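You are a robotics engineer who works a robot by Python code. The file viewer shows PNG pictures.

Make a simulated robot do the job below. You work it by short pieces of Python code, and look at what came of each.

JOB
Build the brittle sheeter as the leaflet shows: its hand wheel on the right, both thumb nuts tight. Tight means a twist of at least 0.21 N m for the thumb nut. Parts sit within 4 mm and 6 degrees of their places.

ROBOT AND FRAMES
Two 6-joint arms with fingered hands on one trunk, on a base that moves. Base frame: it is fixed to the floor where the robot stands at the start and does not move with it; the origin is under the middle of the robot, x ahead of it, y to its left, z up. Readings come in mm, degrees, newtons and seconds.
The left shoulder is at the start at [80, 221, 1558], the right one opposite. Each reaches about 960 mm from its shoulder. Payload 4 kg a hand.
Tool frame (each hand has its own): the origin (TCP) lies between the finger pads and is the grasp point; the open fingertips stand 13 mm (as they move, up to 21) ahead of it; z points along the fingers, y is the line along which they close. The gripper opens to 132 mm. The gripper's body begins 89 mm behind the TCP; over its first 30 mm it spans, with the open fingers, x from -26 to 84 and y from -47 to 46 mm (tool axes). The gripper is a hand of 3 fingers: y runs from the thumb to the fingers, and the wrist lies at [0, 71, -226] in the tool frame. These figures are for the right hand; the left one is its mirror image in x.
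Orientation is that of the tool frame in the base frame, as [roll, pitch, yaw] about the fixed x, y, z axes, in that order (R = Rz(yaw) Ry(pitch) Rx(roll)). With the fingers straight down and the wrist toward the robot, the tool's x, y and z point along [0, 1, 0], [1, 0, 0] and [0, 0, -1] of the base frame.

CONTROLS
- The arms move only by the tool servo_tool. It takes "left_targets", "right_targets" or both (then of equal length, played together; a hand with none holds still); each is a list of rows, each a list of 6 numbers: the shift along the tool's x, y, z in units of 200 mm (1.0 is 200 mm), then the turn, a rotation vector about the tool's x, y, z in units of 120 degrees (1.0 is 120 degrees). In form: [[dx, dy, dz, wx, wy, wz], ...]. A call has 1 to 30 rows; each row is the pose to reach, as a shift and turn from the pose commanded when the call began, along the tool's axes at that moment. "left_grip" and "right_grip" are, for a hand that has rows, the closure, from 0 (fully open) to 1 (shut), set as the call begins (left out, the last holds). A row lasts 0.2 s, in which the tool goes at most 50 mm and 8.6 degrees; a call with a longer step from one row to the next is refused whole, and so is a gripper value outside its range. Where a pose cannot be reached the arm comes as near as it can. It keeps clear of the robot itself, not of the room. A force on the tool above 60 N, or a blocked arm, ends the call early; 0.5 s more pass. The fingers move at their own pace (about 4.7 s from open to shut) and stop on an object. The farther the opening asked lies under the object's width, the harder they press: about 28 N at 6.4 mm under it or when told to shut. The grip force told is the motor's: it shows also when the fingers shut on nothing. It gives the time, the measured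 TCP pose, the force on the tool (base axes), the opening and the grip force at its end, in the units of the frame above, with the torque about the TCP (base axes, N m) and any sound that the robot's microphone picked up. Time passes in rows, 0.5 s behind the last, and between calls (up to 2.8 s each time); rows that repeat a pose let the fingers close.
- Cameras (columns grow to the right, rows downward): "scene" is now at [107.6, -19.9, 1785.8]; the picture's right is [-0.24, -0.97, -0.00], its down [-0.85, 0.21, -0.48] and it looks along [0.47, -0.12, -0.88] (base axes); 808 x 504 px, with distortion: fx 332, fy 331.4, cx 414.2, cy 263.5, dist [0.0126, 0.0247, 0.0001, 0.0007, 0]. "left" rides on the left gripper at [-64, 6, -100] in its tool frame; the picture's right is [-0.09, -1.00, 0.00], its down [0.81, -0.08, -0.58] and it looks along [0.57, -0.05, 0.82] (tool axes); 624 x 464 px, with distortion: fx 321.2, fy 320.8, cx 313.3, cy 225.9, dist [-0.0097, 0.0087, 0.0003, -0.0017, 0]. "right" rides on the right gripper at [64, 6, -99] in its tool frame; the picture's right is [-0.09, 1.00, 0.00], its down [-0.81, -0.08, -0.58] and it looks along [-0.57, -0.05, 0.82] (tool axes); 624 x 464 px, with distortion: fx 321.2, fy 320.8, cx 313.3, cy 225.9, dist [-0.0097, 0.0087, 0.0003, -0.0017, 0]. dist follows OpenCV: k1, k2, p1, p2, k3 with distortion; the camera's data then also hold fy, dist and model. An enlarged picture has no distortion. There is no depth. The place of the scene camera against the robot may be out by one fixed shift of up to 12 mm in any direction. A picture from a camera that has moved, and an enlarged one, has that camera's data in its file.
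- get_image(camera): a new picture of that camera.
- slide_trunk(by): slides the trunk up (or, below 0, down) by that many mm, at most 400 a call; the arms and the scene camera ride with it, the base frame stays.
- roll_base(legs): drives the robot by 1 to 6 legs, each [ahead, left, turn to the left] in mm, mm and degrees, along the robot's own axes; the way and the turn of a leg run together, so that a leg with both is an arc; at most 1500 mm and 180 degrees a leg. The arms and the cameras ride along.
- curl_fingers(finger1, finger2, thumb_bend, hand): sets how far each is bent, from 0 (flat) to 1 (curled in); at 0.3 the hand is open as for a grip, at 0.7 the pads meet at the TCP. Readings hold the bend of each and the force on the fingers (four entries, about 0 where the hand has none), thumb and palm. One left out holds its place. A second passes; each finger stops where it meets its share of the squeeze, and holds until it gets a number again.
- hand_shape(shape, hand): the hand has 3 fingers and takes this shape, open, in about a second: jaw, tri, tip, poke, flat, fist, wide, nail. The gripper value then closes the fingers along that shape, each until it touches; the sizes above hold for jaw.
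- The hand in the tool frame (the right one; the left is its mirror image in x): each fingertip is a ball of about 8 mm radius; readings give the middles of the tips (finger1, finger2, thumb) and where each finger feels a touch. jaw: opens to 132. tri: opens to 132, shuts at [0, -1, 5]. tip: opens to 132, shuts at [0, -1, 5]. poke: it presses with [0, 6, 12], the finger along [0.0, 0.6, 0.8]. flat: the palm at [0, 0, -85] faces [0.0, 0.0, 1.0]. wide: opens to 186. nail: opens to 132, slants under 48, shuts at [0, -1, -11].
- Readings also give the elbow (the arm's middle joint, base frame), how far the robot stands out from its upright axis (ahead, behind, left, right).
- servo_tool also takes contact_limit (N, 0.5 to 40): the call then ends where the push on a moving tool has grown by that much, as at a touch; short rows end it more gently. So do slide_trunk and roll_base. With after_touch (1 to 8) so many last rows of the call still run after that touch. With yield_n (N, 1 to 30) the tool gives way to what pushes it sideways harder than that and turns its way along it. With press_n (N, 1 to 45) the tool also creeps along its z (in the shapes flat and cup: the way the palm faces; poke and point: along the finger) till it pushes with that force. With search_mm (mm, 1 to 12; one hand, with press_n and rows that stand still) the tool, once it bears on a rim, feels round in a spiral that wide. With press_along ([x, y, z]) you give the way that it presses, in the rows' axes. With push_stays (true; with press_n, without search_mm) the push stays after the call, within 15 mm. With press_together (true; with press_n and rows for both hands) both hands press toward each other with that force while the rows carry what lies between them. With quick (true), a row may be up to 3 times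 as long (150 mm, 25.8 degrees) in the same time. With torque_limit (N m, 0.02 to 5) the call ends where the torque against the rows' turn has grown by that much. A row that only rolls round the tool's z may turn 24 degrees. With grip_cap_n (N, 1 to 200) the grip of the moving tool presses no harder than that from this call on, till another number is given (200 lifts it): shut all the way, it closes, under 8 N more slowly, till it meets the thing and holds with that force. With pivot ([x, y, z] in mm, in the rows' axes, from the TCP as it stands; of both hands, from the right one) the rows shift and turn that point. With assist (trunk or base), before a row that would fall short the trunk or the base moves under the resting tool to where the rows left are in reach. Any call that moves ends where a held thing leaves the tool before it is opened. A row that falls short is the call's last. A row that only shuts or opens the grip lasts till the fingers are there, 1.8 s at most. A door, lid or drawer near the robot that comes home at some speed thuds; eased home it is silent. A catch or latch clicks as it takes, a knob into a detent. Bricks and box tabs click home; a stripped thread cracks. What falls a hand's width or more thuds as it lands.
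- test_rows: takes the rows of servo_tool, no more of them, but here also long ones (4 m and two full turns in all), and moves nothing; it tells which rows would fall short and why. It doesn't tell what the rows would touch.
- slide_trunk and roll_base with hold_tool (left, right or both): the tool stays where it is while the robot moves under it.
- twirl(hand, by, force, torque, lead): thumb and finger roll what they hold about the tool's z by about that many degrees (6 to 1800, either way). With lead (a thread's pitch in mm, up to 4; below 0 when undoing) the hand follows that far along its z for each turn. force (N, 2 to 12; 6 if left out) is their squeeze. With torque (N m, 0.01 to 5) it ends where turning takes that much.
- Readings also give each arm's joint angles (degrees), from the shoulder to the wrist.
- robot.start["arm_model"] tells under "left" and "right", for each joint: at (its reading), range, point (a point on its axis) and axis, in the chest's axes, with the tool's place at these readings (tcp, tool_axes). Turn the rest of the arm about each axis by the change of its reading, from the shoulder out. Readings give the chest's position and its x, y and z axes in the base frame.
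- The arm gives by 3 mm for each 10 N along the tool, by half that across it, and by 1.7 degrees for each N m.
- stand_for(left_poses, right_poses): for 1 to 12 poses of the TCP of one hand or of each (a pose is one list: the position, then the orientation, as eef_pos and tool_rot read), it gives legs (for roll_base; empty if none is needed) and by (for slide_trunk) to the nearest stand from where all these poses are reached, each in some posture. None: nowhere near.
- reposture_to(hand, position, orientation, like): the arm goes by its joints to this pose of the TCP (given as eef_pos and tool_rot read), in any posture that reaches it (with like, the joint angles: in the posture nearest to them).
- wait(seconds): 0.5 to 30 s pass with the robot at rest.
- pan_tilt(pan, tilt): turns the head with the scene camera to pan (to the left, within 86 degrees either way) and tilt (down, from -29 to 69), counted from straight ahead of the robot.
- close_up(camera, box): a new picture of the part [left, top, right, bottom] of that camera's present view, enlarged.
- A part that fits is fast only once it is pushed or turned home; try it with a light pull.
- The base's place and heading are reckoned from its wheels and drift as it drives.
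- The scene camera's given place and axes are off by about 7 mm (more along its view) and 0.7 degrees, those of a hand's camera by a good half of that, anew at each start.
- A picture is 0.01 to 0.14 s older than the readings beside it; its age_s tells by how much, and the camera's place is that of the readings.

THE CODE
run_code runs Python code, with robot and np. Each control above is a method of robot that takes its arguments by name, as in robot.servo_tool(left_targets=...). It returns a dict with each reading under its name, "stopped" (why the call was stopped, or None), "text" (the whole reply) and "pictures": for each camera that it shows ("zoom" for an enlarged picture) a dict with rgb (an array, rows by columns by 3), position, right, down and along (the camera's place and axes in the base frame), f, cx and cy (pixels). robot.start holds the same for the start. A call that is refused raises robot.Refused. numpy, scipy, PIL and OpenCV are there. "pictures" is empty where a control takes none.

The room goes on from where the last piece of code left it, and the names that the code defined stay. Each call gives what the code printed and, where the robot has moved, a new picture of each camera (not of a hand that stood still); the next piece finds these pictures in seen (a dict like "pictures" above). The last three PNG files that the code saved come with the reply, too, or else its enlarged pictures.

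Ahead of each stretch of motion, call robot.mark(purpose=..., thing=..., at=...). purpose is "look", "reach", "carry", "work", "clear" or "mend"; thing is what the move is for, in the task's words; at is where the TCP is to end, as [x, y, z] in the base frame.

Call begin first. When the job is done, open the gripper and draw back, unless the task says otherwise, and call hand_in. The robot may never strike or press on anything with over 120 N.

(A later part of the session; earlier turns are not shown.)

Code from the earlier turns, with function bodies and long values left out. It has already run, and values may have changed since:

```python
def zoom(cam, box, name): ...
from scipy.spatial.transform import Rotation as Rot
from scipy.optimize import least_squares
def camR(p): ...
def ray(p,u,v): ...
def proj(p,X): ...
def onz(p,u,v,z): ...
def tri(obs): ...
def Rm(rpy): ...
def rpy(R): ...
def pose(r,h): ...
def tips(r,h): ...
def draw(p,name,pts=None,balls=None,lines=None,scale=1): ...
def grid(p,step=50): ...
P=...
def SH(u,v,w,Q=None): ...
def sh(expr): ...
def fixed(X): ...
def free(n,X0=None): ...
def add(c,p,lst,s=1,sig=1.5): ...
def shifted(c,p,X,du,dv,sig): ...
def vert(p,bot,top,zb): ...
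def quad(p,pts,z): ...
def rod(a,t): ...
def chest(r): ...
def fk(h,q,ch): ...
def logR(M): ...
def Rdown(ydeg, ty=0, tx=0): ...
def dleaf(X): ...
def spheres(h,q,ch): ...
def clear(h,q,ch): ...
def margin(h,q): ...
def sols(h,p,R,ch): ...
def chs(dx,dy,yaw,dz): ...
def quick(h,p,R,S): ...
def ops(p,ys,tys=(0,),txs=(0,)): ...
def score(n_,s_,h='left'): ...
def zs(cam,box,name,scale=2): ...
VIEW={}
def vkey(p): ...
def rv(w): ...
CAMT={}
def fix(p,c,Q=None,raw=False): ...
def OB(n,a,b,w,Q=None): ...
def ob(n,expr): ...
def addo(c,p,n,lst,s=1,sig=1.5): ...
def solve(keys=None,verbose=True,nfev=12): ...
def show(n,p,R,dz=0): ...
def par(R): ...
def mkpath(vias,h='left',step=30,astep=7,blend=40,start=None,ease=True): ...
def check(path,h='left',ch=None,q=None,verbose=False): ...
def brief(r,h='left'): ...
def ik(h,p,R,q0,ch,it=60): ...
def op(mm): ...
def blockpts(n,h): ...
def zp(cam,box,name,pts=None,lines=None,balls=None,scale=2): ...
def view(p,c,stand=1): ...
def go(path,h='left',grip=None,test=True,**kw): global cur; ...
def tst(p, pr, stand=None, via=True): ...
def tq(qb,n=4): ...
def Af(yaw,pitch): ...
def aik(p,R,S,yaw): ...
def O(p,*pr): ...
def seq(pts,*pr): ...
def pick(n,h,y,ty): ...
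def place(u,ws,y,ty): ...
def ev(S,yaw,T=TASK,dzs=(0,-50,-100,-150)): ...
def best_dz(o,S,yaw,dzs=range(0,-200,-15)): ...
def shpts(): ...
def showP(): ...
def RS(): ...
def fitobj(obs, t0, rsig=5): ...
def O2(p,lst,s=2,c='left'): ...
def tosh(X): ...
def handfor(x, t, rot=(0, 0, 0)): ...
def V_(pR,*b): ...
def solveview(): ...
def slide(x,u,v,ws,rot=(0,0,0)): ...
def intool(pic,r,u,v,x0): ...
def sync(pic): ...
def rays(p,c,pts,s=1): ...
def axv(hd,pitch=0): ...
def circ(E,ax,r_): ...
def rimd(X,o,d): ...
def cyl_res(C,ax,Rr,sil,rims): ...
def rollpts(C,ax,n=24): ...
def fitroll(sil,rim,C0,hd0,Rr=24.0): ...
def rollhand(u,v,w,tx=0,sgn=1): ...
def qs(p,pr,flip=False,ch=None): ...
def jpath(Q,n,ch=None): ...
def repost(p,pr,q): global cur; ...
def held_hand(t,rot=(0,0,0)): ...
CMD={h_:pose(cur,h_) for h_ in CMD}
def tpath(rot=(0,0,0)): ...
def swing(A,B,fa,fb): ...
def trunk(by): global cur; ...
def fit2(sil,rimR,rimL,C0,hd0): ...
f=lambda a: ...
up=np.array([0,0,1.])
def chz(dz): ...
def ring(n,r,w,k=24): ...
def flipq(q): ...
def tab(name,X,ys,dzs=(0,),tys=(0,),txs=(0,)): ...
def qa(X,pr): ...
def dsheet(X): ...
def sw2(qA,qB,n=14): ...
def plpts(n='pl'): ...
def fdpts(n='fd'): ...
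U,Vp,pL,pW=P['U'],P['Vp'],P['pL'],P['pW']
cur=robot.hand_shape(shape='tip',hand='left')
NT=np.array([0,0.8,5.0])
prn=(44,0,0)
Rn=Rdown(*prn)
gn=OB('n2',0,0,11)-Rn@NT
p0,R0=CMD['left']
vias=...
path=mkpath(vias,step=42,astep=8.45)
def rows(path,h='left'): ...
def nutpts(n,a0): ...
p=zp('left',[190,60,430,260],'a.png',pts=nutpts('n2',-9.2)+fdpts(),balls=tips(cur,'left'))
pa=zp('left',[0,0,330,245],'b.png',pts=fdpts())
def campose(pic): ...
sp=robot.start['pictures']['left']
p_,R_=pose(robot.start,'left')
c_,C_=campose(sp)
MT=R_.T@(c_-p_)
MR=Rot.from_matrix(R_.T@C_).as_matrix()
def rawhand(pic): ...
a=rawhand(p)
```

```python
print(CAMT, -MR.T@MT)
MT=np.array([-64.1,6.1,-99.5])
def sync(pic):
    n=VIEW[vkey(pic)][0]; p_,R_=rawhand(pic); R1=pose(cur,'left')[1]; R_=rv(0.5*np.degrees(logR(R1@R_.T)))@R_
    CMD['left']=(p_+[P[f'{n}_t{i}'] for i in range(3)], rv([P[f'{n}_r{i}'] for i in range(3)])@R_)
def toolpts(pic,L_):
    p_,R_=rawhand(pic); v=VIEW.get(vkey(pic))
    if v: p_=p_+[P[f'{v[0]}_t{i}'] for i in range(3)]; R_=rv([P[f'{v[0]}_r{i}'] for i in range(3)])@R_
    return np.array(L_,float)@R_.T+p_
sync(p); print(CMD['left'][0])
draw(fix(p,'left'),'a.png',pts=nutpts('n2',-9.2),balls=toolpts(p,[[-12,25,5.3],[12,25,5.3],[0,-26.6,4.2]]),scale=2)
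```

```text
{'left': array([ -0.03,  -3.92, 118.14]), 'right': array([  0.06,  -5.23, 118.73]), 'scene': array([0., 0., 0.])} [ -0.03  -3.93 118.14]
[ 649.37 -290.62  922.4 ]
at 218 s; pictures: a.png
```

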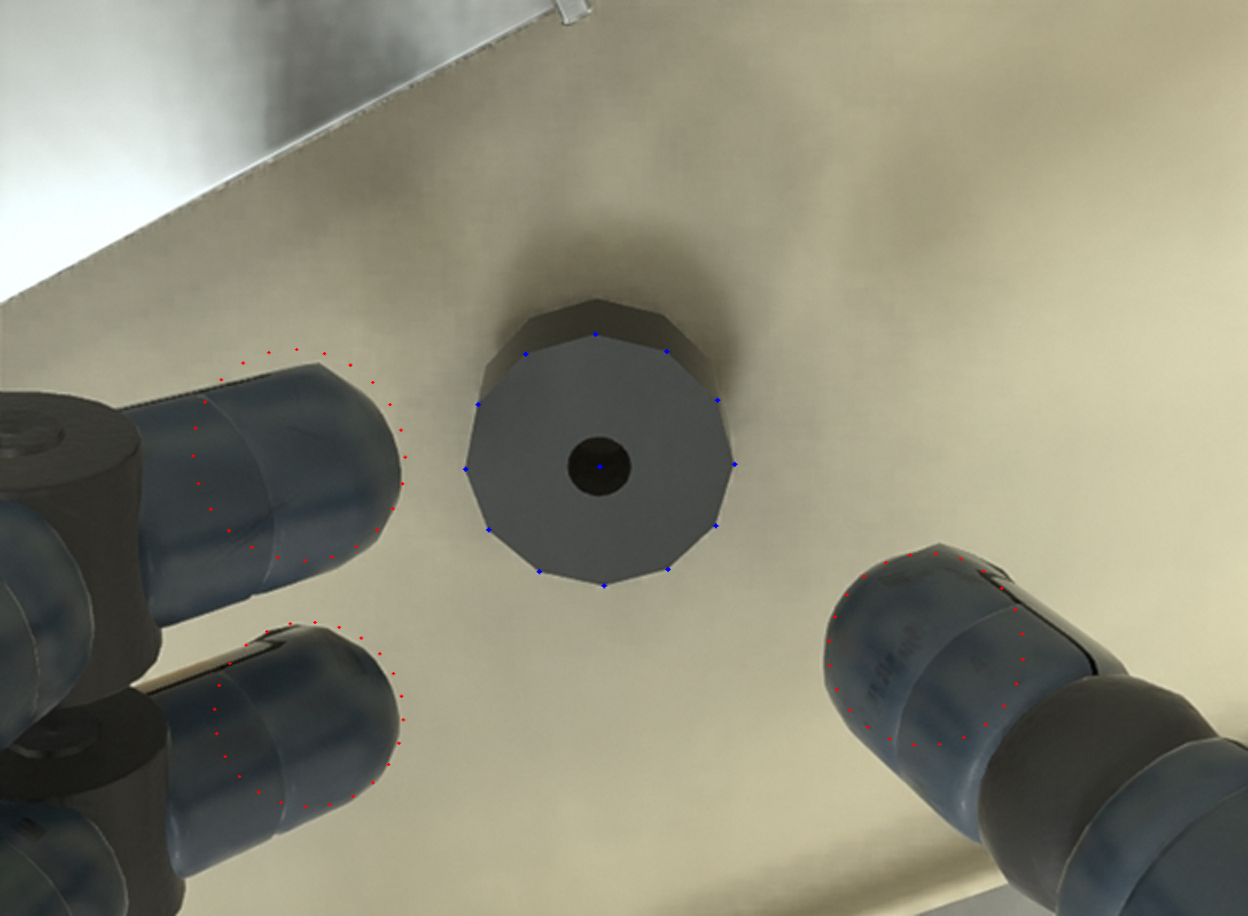

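```python
gn=OB('n2',0,0,10.6)-Rn@NT
path=mkpath([(gn+[0,0,20],prn,10),(gn,prn)],step=14)
check(path)
r=go(path)
p=zp('left',[190,90,430,290],'a.png',pts=nutpts('n2',-9.2))
a=rawhand(p); print(a[1].T@(OB('n2',0,0,10.6)-a[0]))
```

```text
rows 5 ik_err 0.1 leaflet 35 limit 30.7 maxdq 4
t 219.5 stopped None | pos [ 646.3 -288.   882.2] par [44.4  0.  -0.1] | err [-1.52  0.61  0.74] [ 0.07 -0.07  0.4 ]
  F [0.1, 0.0, 0.6] M [0.0, -0.05, -0.02] open 34.8 grip 0.1 ff [0.1, 0.1, 0.0, 0.0, 0.1, 0.0] tips [[-12.7, 24.8, 5.0], [11.4, 25.0, 4.9], [-0.8, -26.8, 4.2]]
  q [-18.4, 31.2, 0.0, 38.2, 40.5, -78.6, 71.1] chest [129.2, -86.9, 1568.6]
   left joints allow a turn about the tool's z of [20.0, -80.0]
   stops so far 2
[-0.03  1.03  7.34]
at 219 s; pictures: scene, left, a.png
```

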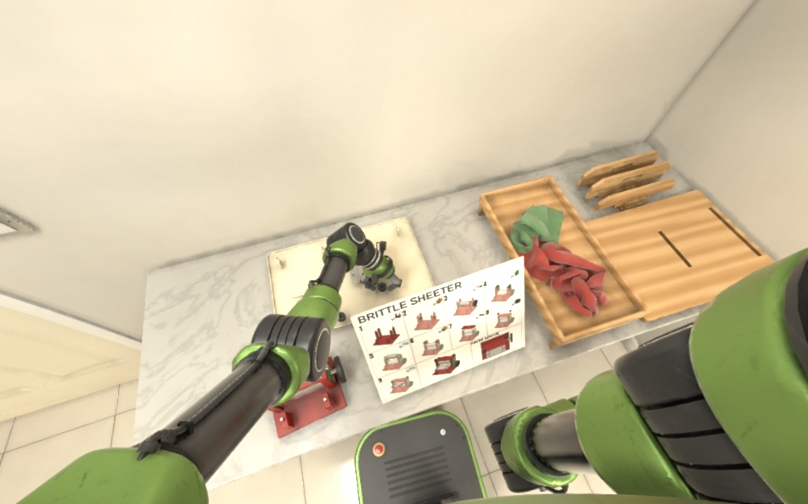

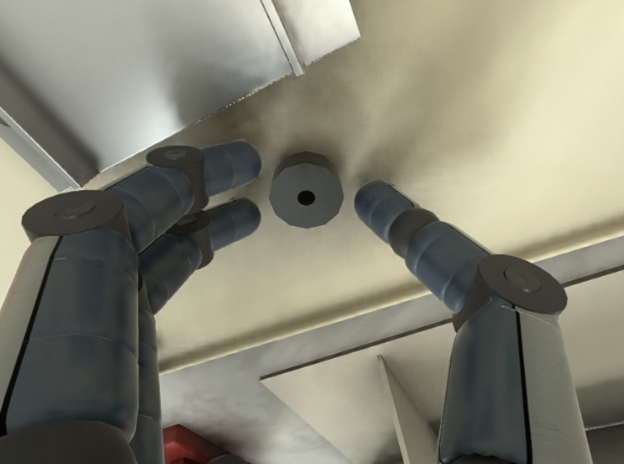

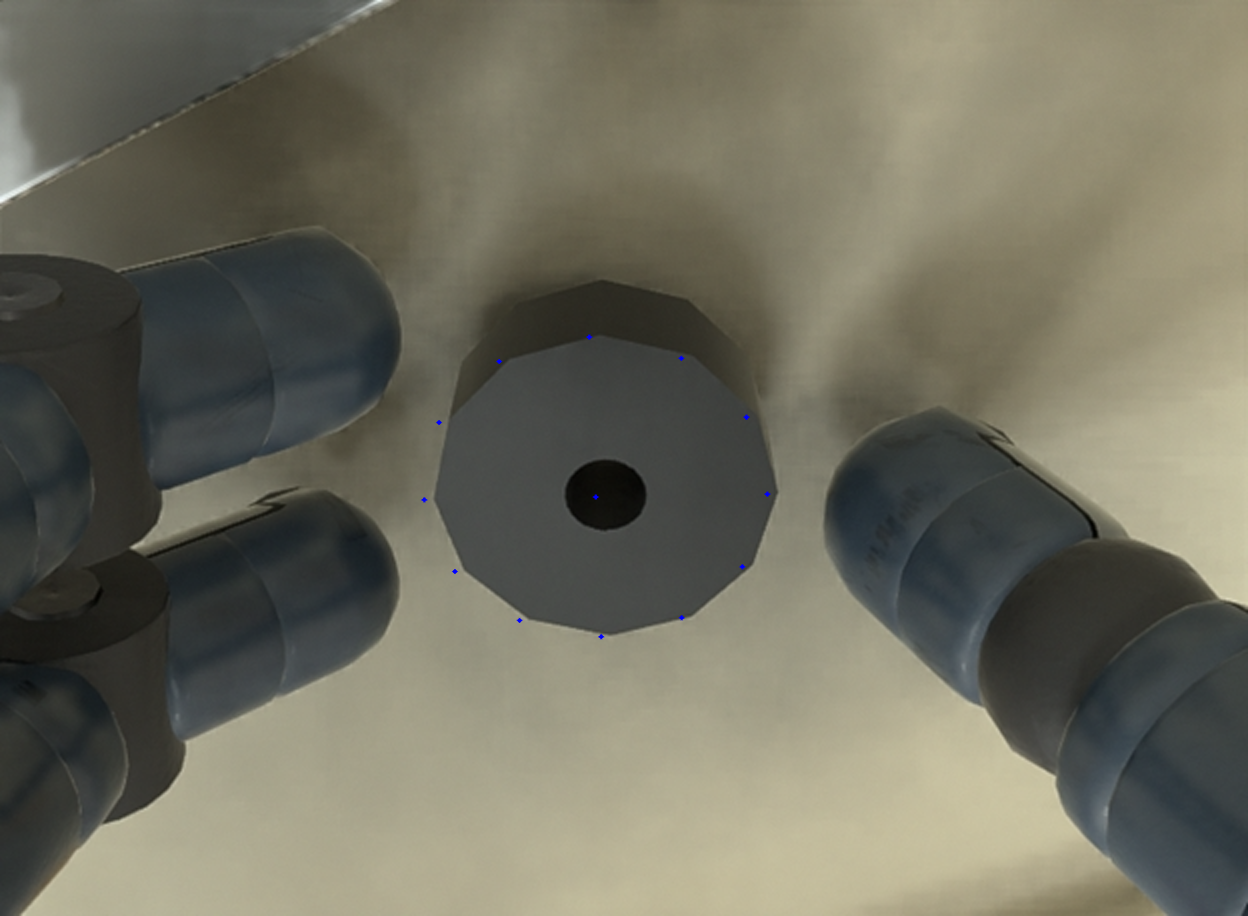

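```python
p0,R0=CMD['left']; p0=p0-up*2.1
r=go([(p0,R0)]*4,grip=1.0,grip_cap_n=10,test=False)
p=zp('left',[190,90,430,290],'a.png',pts=nutpts('n2',-9.2))
a=rawhand(p); print(a[1].T@(OB('n2',0,0,10.6)-a[0]))
```

```text
t 220.7 stopped None | pos [ 647.9 -289.8  880.8] par [44.3  0.  -0.1] | err [ 0.53 -1.38  1.21] [ 0.05 -0.05  0.18]
  F [1.1, -0.3, 0.1] M [-0.01, -0.03, 0.01] open 19.3 grip 6.9 ff [4.5, 3.0, 0.1, 0.1, 7.4, 0.1] tips [[-11.7, 20.6, 5.1], [11.7, 17.9, 5.4], [-0.5, -16.6, 3.7]]
  q [-18.4, 31.7, 0.0, 36.7, 40.7, -77.9, 70.5] chest [129.1, -87.0, 1568.6]
   left_mean force [0.01, 0.19, 0.49]
   left_touch [[-9.3, 13.6, 4.8], [7.0, 12.8, 4.6], [-2.5, -9.9, 2.9]]
   right_mean force [-0.14, -0.01, 0.24]
   left joints allow a turn about the tool's z of [10.0, -80.0]
   stops so far 2
[0.77 0.96 4.28]
at 221 s; pictures: scene, left, a.png
```

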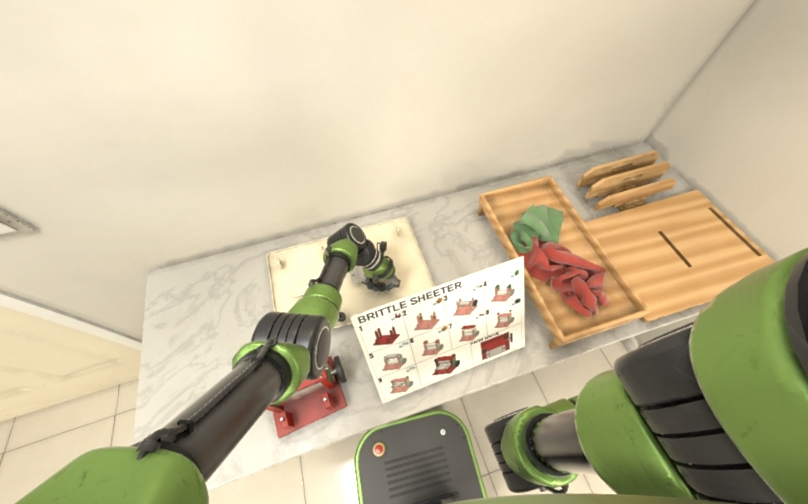

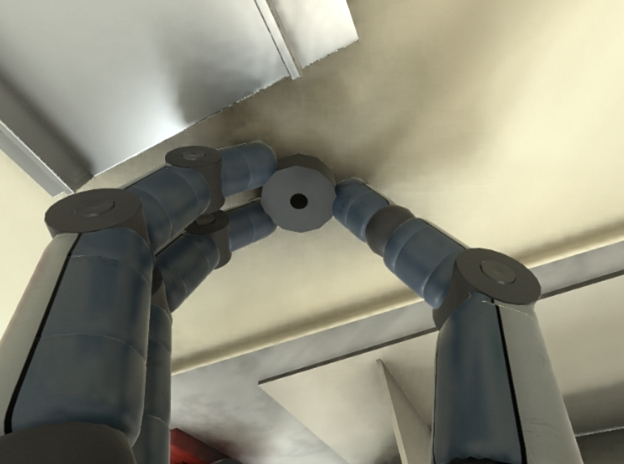

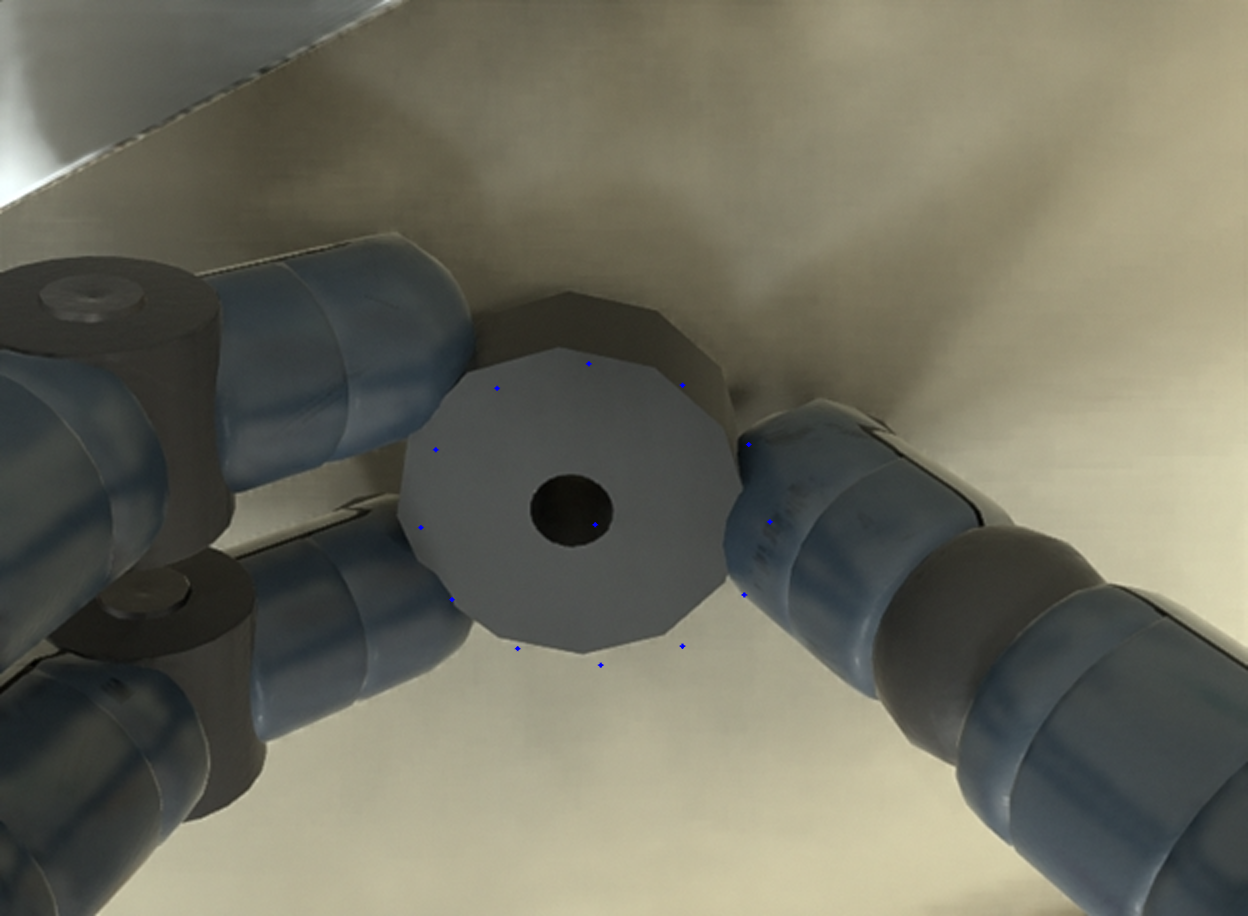

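```python
def fitnut(pic,top,bot,hole,hk=11.6,s=2,x0=None):
    # top/bot: {k:(u,v)}, k counts corners clockwise in the picture from the one at the picture's top. gives top middle and turn in tool axes
    q=fix(pic,'left')
    def pt(k,z): a=np.radians(180+30*k); return np.array([14*np.cos(a),14*np.sin(a),z])
    ob_=[(pt(k,0),uv) for k,uv in top.items()]+[(pt(k,hk),uv) for k,uv in bot.items()]+([(np.zeros(3),hole)]*2 if hole else [])
    def res(x):
        R=rv([x[3],x[4],0])@rv([0,0,x[5]])
        return np.r_[np.concatenate([proj(q,toolpts(pic,[x[:3]+R@l])[0])[0]-((np.array(uv)+.5)/s-.5) for l,uv in ob_]),x[3:5]/5]
    r=least_squares(res,np.array([0,2,0,0,0,0.])); sd=np.sqrt(np.diag(np.linalg.inv(r.jac.T@r.jac)))
    print('nut in tool',r.x,'sd',sd,'rms',np.sqrt(np.mean(r.fun**2)).round(2)); return r.x
xn=fitnut(p,{0:(560,347),1:(655,368),2:(724,425),4:(725,580),5:(665,634),6:(584,654),7:(498,636),9:(397,514),10:(407,435),11:(467,372)},{0:(569,291),1:(657,310),2:(722,366)},(571.5,510.5))
for y in (100,110,120,130,140):
    R=Rdown(y,0,0); g=SH(U,Vp,146+15.6+4)-R@xn[:3]; print(y,qs(g,(y,0,0)).round(0))
```

```text
nut in tool [-0.29  2.91 -0.67  2.19  0.9  -8.02] sd [0.2  0.05 0.36 0.53 0.5  0.26] rms 0.54
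100 [  4. -21.   0. 126.  35. -85. 119.]
110 [  2. -23.   0. 127.  31. -78. 128.]
120 [  0. -25.   0. 128.  26. -72. 139.]
130 [ -2. -26.   0. 128.  19. -67. 151.]
140 [ -5. -26.   0. 129.  10. -64. 164.]
at 221 s; pictures: none, as the robot has not moved
```

```python
NB=xn[:3]+rv([1.7,0.5,0])@np.array([0,0,15.6])   # middle of the nut's underside in the tool frame
prs=(132,0,-1); Rs=Rdown(*prs); gs=SH(U,Vp,146)-Rs@NB
p0,R0=CMD['left']
path=mkpath([(p0+[0,0,35],par(R0),20),([665,-150,985],(80,0,0),70),(gs+[50,-8,32],(118,0,-1),40),(gs+[0,0,27],prs)],step=32,astep=8)
q=check(path,verbose=True)
print(robot.test_rows(left_targets=rows(path))['text'])
```

```text
0 [ 648. -289.  893.] [44.  0. -0.] [-18.  32.  39.  40. -80.  72.] e=0.0 cl=35
1 [ 648. -282.  916.] [46.  0. -0.] [-18.  27.  50.  40. -84.  77.] e=0.1 cl=35
2 [ 652. -255.  932.] [53.  0. -0.] [-15.  22.  61.  40. -86.  84.] e=0.1 cl=41
3 [ 655. -227.  946.] [60.  0. -0.] [-12.  17.  70.  40. -87.  91.] e=0.0 cl=51
4 [ 658. -199.  961.] [68.  0. -0.] [ -9.  14.  78.  40. -87.  96.] e=0.0 cl=67
5 [ 656. -171.  976.] [75.  0. -0.] [ -6.  10.  86.  39. -87. 103.] e=0.0 cl=85
6 [ 649. -145.  991.] [83.  0. -0.] [ -4.   5.  94.  38. -86. 109.] e=0.0 cl=97
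7 [ 636. -121. 1006.] [91.  0. -0.] [ -2.   1. 102.  36. -85. 116.] e=0.0 cl=89
8 [ 618.  -99. 1020.] [99.  0. -0.] [ -1.  -4. 109.  34. -84. 123.] e=0.0 cl=81
9 [ 598.  -79. 1034.] [107.   0.  -1.] [  0.  -8. 116.  31. -83. 130.] e=0.0 cl=76
10 [ 578.  -59. 1047.] [115.   0.  -1.] [  1. -13. 122.  28. -81. 136.] e=0.0 cl=77
11 [ 554.  -46. 1053.] [122.   0.  -1.] [  1. -18. 128.  23. -78. 144.] e=0.1 cl=76
12 [ 532.  -42. 1051.] [129.   0.  -1.] [ -2. -22. 131.  19. -74. 151.] e=0.1 cl=73
13 [ 520.  -40. 1050.] [132.   0.  -1.] [ -3. -25. 132.  16. -72. 155.] e=0.0 cl=72
rows 14 ik_err 0.1 leaflet 35 limit 15.2 maxdq 12
every row is in reach
left fingertips at the last pose, as now bent (base frame): [[517.0, -15.0, 1044.0], [500.0, -32.0, 1044.0], [532.0, -51.0, 1045.0]]
at 221 s; pictures: scene
```

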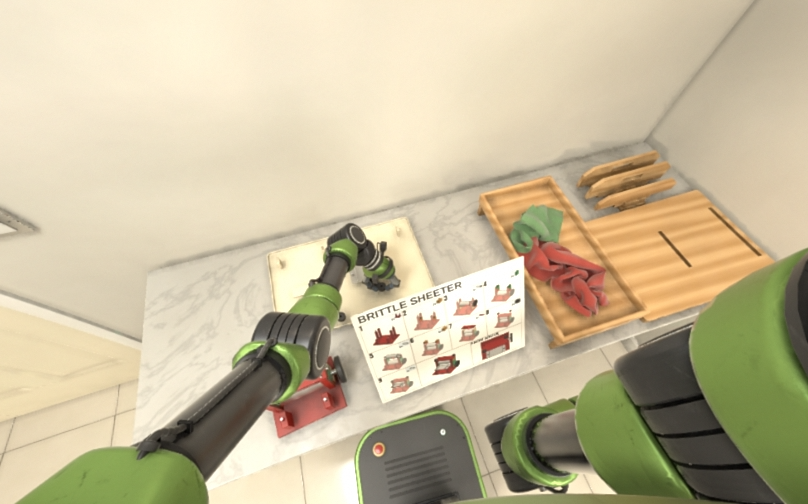

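```python
robot.mark(purpose='carry',thing='thumb nut (right)',at=gs.tolist())
r=go(path)
def toppts(): return [SH(a*U,b*Vp,P['Hs'] if a*b>0 else P['Hp']) for a in(-1,1) for b in(-1,1)]+[SH(a*pL+.27,b*pW+.68,134) for a in(-1,1) for b in(-1,1)]+[SH(a*P['Bu'],P[v],P['hb']) for a in(-1,1) for v in('Bb','Bf')]+[SH(a*P['Us'],P['Vs'],P['Hsp']) for a in(-1,1)]
p=zp('left',[190,90,430,290],'a.png',pts=toppts())
pw_=zp('left',[0,0,460,340],'b.png',pts=toppts())
```

```text
t 224.8 stopped None | pos [ 520.2  -36.  1048.1] par [131.7   0.2  -0.7] | err [-0.09  4.38 -2.24] [-0.36 -0.05 -0.3 ]
  F [-0.2, 0.0, 0.1] M [-0.01, 0.0, -0.01] open 18.6 grip 10.0 ff [5.8, 4.1, 0.1, 0.0, 9.4, 0.0] tips [[-12.9, 19.2, 5.6], [11.8, 16.7, 3.4], [-0.5, -16.6, 3.7]]
  q [-1.8, -25.1, 0.0, 132.1, 17.5, -71.6, 153.5] chest [129.1, -87.1, 1568.5]
   left_touch [[-9.1, 14.7, 4.6], [7.5, 11.8, 4.6], [-2.0, -11.5, 4.1]]
   left joints allow a turn about the tool's z of [70.0, -10.0]
   stops so far 2
at 225 s; pictures: scene, left, a.png, b.png
```

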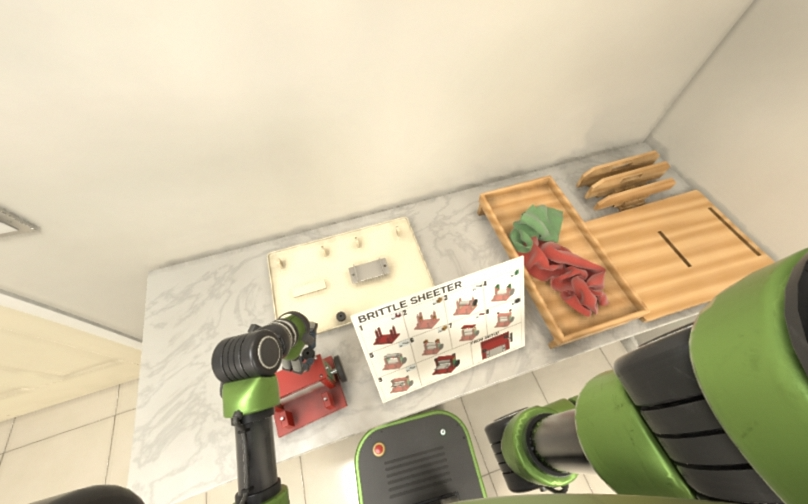

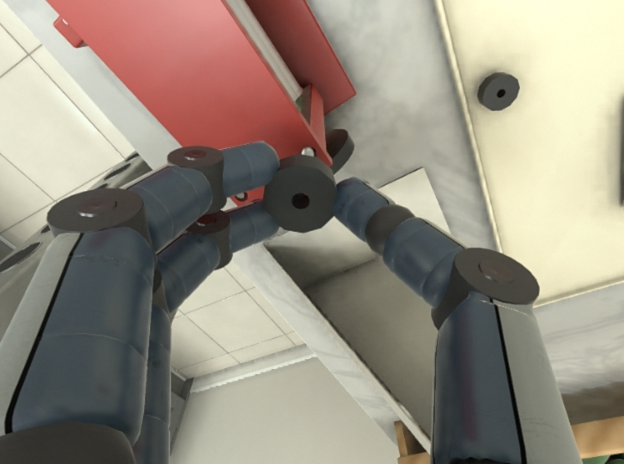

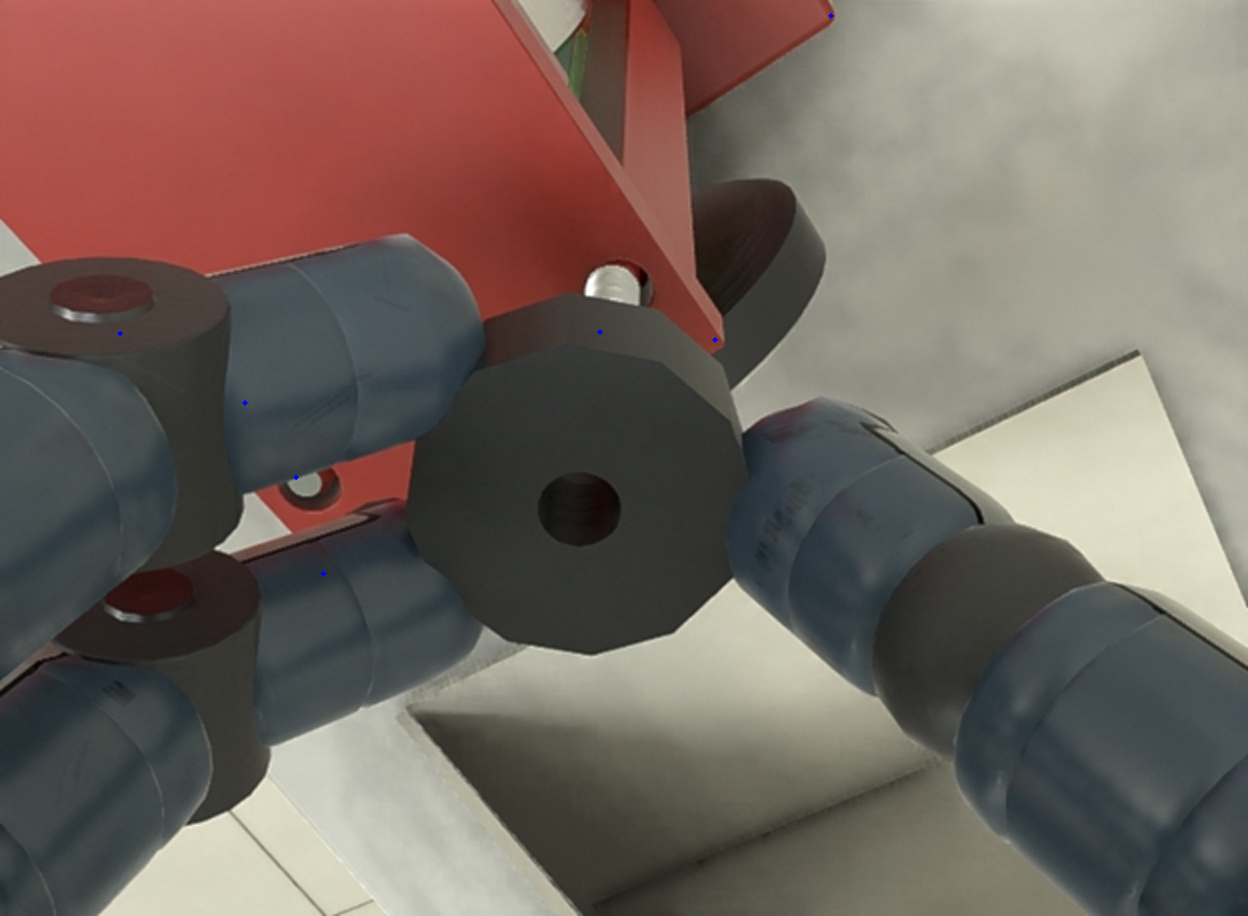

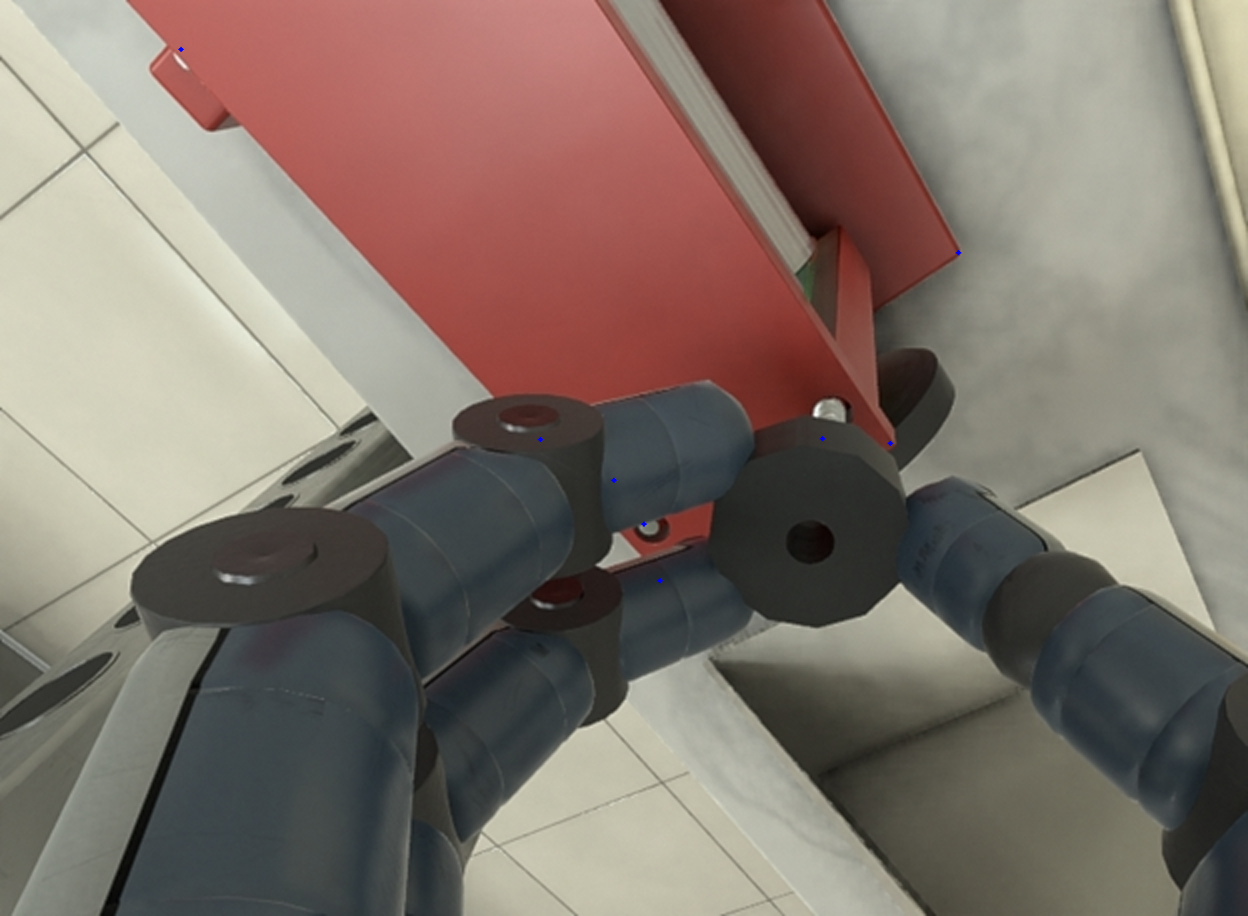

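```python
pc=zp('left',[460,55,540,120],'a.png',pts=nutpts('n1',4.6),scale=1)
pd=zp('left',[285,125,365,185],'b.png',pts=toppts(),scale=2)
def fitview(pts,lines=(),s=2):
    # pts: (pic,X,u,v,sig); lines: (pic,A,B,u,v,sig)
    for o in list(pts)+list(lines): view(o[0],'left')
    n=VIEW[vkey(pts[0][0])][0]; ks=[f'{n}_{t}{i}' for t in 'tr' for i in range(3)]
    def res(x):
        P.update(zip(ks,x)); out=[]
        for pic,X,u,v,sg in pts: out+=list((proj(fix(pic,'left'),X)[0]-((np.array([u,v])+.5)/s-.5))/sg)
        for pic,A,B,u,v,sg in lines:
            a,b=proj(fix(pic,'left'),[A,B]); d_=(b-a)/np.linalg.norm(b-a); e=(np.array([u,v])+.5)/s-.5-a; out.append((d_[0]*e[1]-d_[1]*e[0])/sg)
        return np.r_[out,x[:3]/1.5,x[3:]/0.15]
    r=least_squares(res,np.zeros(6)); f=res(r.x); print('view',r.x,'sd',np.sqrt(np.diag(np.linalg.inv(r.jac.T@r.jac))),'res',f[:-6].round(1)); sync(pts[0][0])
def intool(pic,X):
    o=toolpts(pic,[[0,0,0],[1,0,0],[0,1,0],[0,0,1]]); return (o[1:]-o[0])@(X-o[0])
xn=fitnut(p,{0:(568,345),1:(664,366),2:(733,423),4:(734,578),5:(674,634),6:(593,654),7:(506,638),9:(405,514),10:(415,434),11:(475,371)},{0:(572,292),1:(660,311),2:(724,366)},(579.5,509.5))
```

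```text
nut in tool [-0.31  2.26 -0.47  0.85  2.23 -8.11] sd [0.2  0.05 0.36 0.53 0.5  0.27] rms 0.71
at 225 s; pictures: a.png, b.png
```

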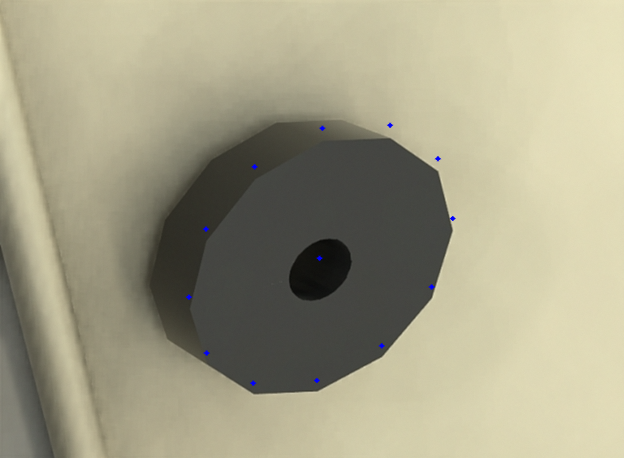

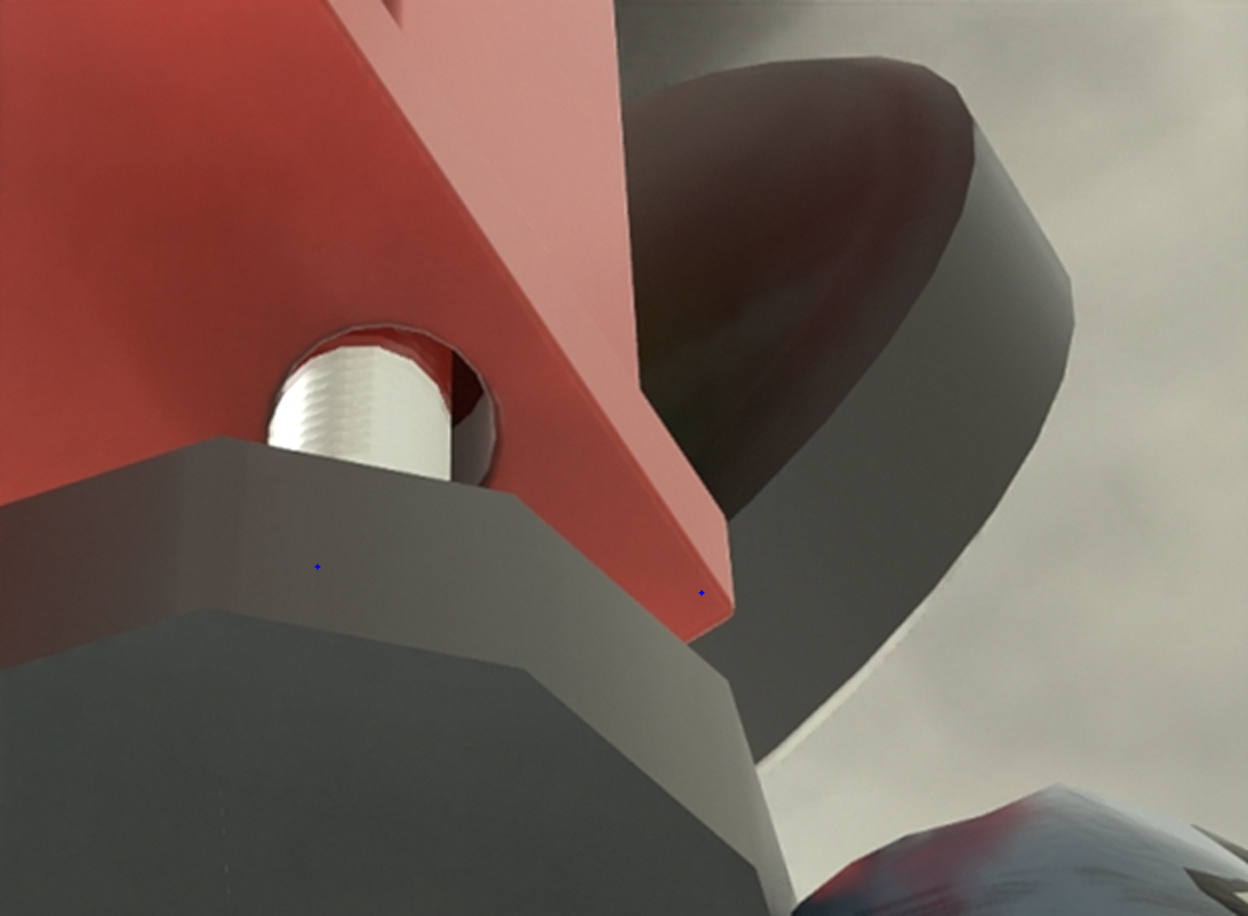

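```python
def PT(a,b,w=134): return SH(a+.27,b+.68,w)
fitview([(p,SH(U,-Vp,P['Hp']),305,483,1),(pd,PT(pL,pW),734,615,2),(pd,PT(U,Vp),383,434,2),(p,SH(P['Bu'],P['Bb'],P['hb']),834,20,1),(pc,OB('n1',0,0,P['hN']),641,539,3)],
        [(pw_,PT(-pL,-pW),PT(pL,-pW),125,0,0.7),(pw_,PT(-pL,-pW),PT(pL,-pW),494,397,0.7),(pd,SH(U,Vp,124),SH(U,Vp,146),359,450,1.5)])
for hk in (10.5,11,11.5):
    fitnut(p,{0:(598,335),1:(692,357),2:(757,416),3:(777,492),4:(752,565),5:(691,616),6:(610,635),7:(529,619),8:(465,570),9:(434,497),10:(449,419),11:(509,359)},{0:(600,280),1:(689,299)},(605.5,494.5),hk=hk)
    fitnut(p,{0:(568,345),1:(664,366),2:(733,423),4:(734,578),5:(674,634),6:(593,654),7:(506,638),9:(405,514),10:(415,434),11:(475,371)},{0:(572,292),1:(660,311),2:(724,366)},(579.5,509.5),hk=hk)
print('stud in tool',intool(p,SH(U,Vp,146)),par(CMD['left'][1]))
```

```text
view [-0.27  1.43  0.29 -0.04 -0.1   0.08] sd [0.22 0.18 0.43 0.1  0.1  0.1 ] res [ 0.2 -0.5 -0.6 -0.3 -0.2  0.4  0.4  0.5  0.3 -0.6  0.2 -0.6  0.4]
nut in tool [-0.5   0.27  1.87  0.49 -0.62 -6.72] sd [0.2  0.04 0.37 0.58 0.55 0.26] rms 0.4
nut in tool [-0.79  2.27 -1.25  0.51  0.95 -8.08] sd [0.2  0.05 0.36 0.55 0.52 0.26] rms 0.51
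nut in tool [-0.31  0.26  2.2   0.56 -0.17 -6.71] sd [0.2  0.05 0.37 0.58 0.54 0.26] rms 0.35
nut in tool [-0.57  2.27 -0.89  0.67  1.52 -8.09] sd [0.2  0.05 0.36 0.54 0.51 0.27] rms 0.57
nut in tool [-0.11  0.25  2.52  0.63  0.31 -6.7 ] sd [0.2  0.05 0.37 0.57 0.54 0.26] rms 0.4
nut in tool [-0.35  2.26 -0.54  0.83  2.11 -8.1 ] sd [0.2  0.05 0.36 0.54 0.5  0.27] rms 0.68
stud in tool [ 3.01 -0.13 40.49] [131.73   0.2   -0.67]
at 225 s; pictures: none, as the robot has not moved
```

```python
NB=np.array([0,2.2,14.85])
prs=(132,-0.9,-0.2); Rs=Rdown(*prs); gs=SH(U,Vp,146)-Rs@NB
path=[(gs+up*d,Rs) for d in (21,14,7,3)]
r=go(path)
p=zp('left',[190,90,430,290],'a.png',pts=toppts())
pw_=zp('left',[0,0,560,400],'b.png',pts=toppts()+[OB('n1',0,0,P['hN'])])
ps=zp('scene',[285,335,345,380],'c.png',pts=toppts(),scale=1.2)
```

```text
t 226.1 stopped None | pos [ 520.5  -40.1 1026.6] par [132.1  -1.   -0.5] | err [ 0.57 -0.    0.3 ] [0.29 0.13 0.1 ]
  F [0.0, -1.1, 0.6] M [-0.01, 0.01, -0.02] open 18.6 grip 10.3 ff [5.8, 4.0, 0.1, 0.0, 9.3, 0.1] tips [[-12.9, 19.2, 5.6], [11.8, 16.7, 3.4], [-0.5, -16.6, 3.7]]
  q [-4.0, -26.2, 0.0, 129.0, 15.6, -66.3, 154.4] chest [129.0, -87.0, 1568.5]
   left_touch [[-8.5, 14.9, 5.5], [7.7, 11.9, 4.1], [-1.7, -11.4, 3.8]]
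   left joints allow a turn about the tool's z of [70.0, -10.0]
   stops so far 2
at 226 s; pictures: scene, left, a.png, b.png, c.png
```

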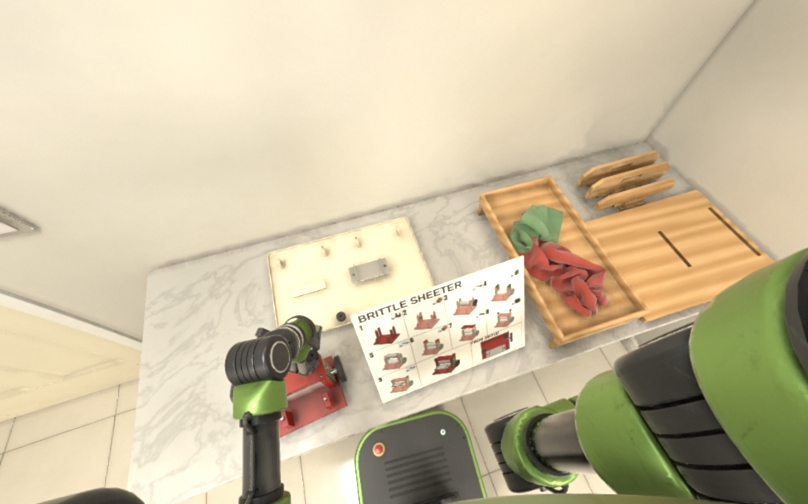

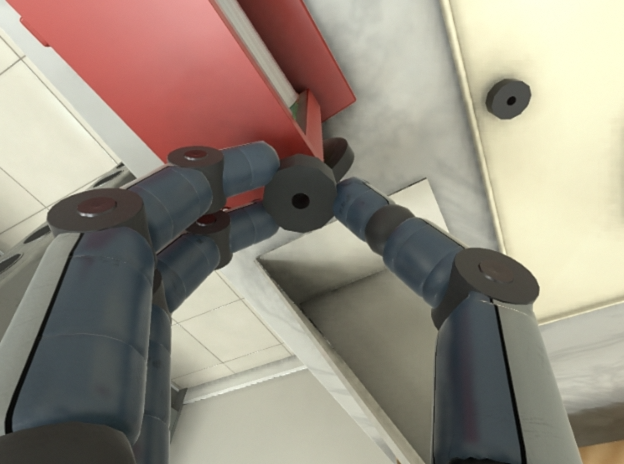

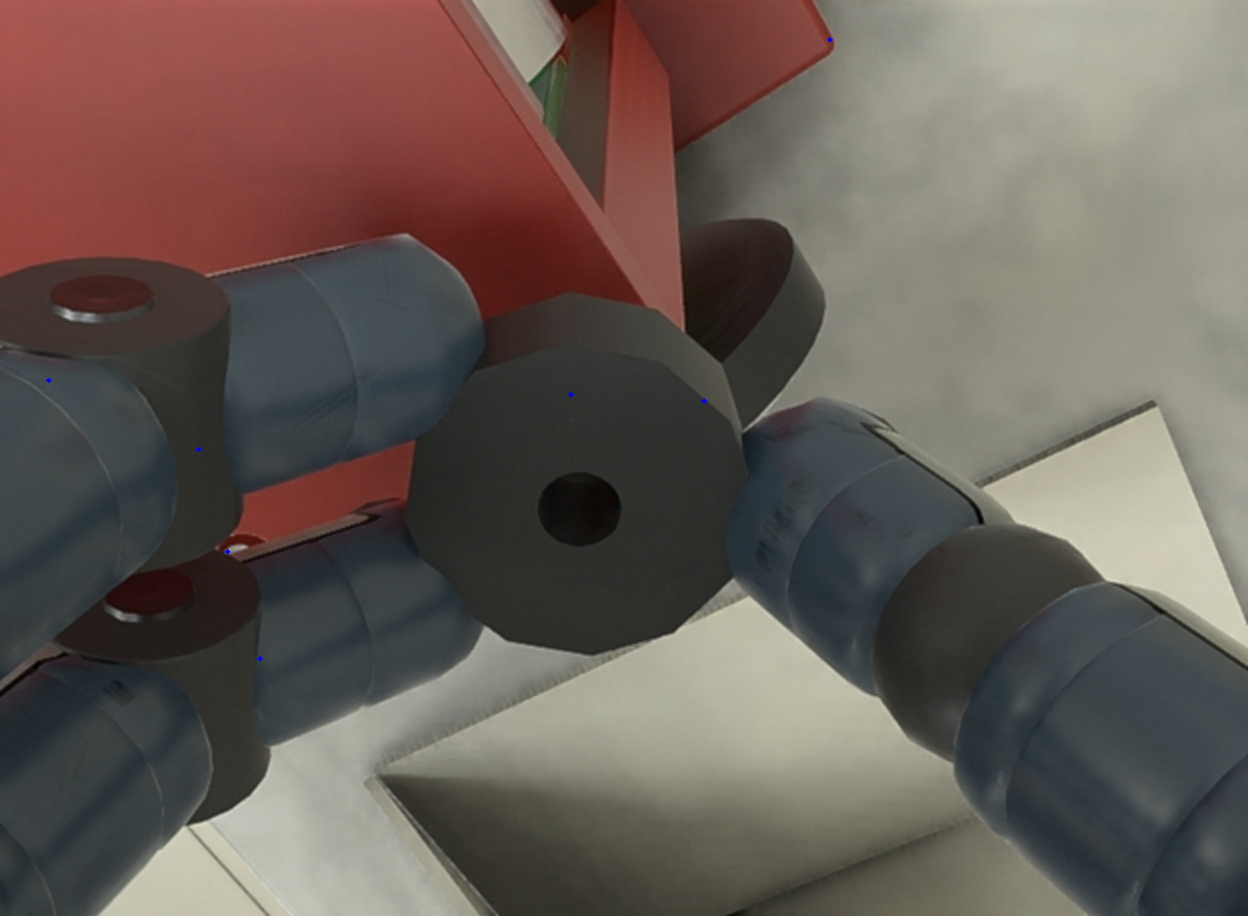

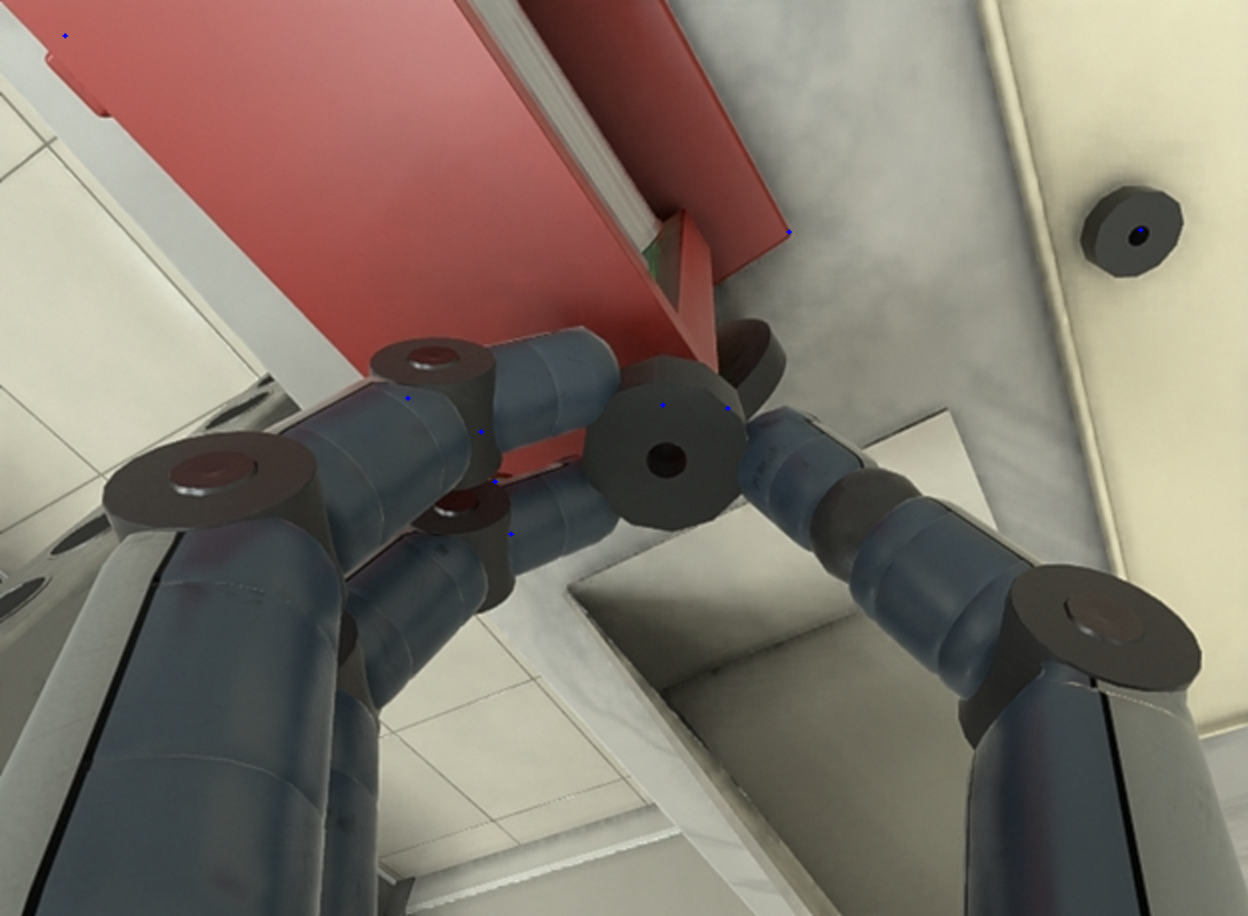

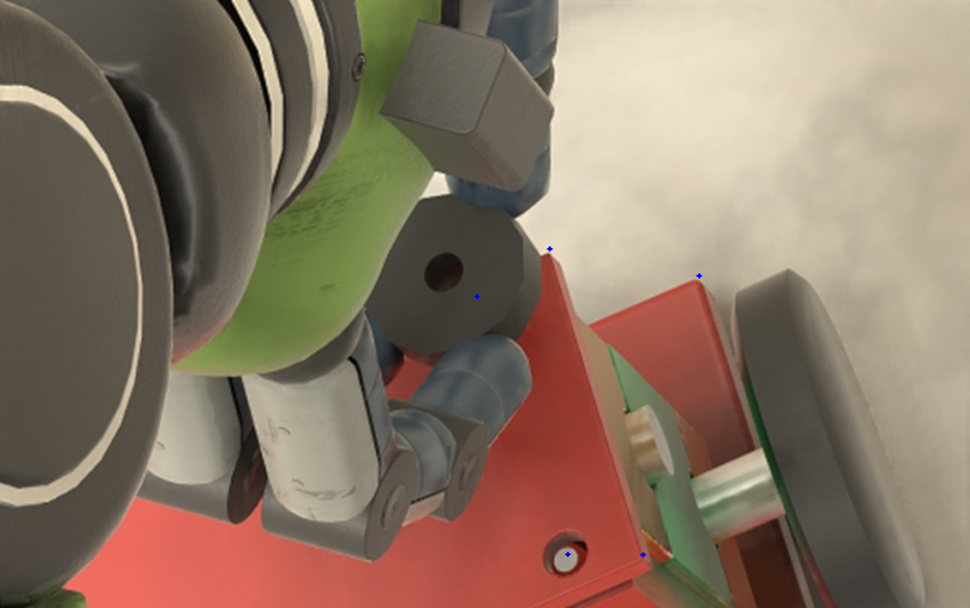

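```python
fitview([(p,SH(P['Bu'],P['Bb'],P['hb']),834,49,1),(pw_,OB('n1',0,0,P['hN']),1138.5,235.5,0.7),(p,PT(U,-Vp),240,556,2)],
        [(pw_,PT(-pL,-pW),PT(pL,-pW),2,3,0.7),(pw_,PT(-pL,-pW),PT(pL,-pW),364,378,0.7),(p,PT(-pL,pW),PT(pL,pW),439,0,1),(p,PT(-pL,pW),PT(pL,pW),644,306,1),(p,SH(U+P['pw'],P['Vo'],30),SH(U+P['pw'],P['Vo'],124),684,315,1.5)])
print('stud in tool',intool(p,SH(U,Vp,146)),par(CMD['left'][1]))
top=toolpts(p,[[-0.48,2.27,-0.75]])[0]; print('nut top (hand cam)',tosh(top)-[U,Vp,0])
fs=fix(ps,'scene'); s=1.2
d=np.array([566,559])-((proj(fs,SH(U,-Vp,P['Hp']))[0]+.5)*s-.5)
print('nut top (scene)',tosh(onz(fs,*((np.array([444,272])-d+.5)/s-.5),top[2]))-[U,Vp,0])
```

```text
view [-0.05  1.53  0.68  0.04 -0.15  0.14] sd [0.22 0.33 0.44 0.11 0.1  0.11] res [-0.2 -0.5  0.8 -0.7  0.8  1.3  0.6 -0.1 -0.5  0.1 -1.1]
stud in tool [-0.37  2.48 18.34] [132.21  -1.03  -0.5 ]
nut top (hand cam) [  0.4    0.2  165.08]
nut top (scene) [ -0.15   0.4  165.08]
at 226 s; pictures: none, as the robot has not moved
```

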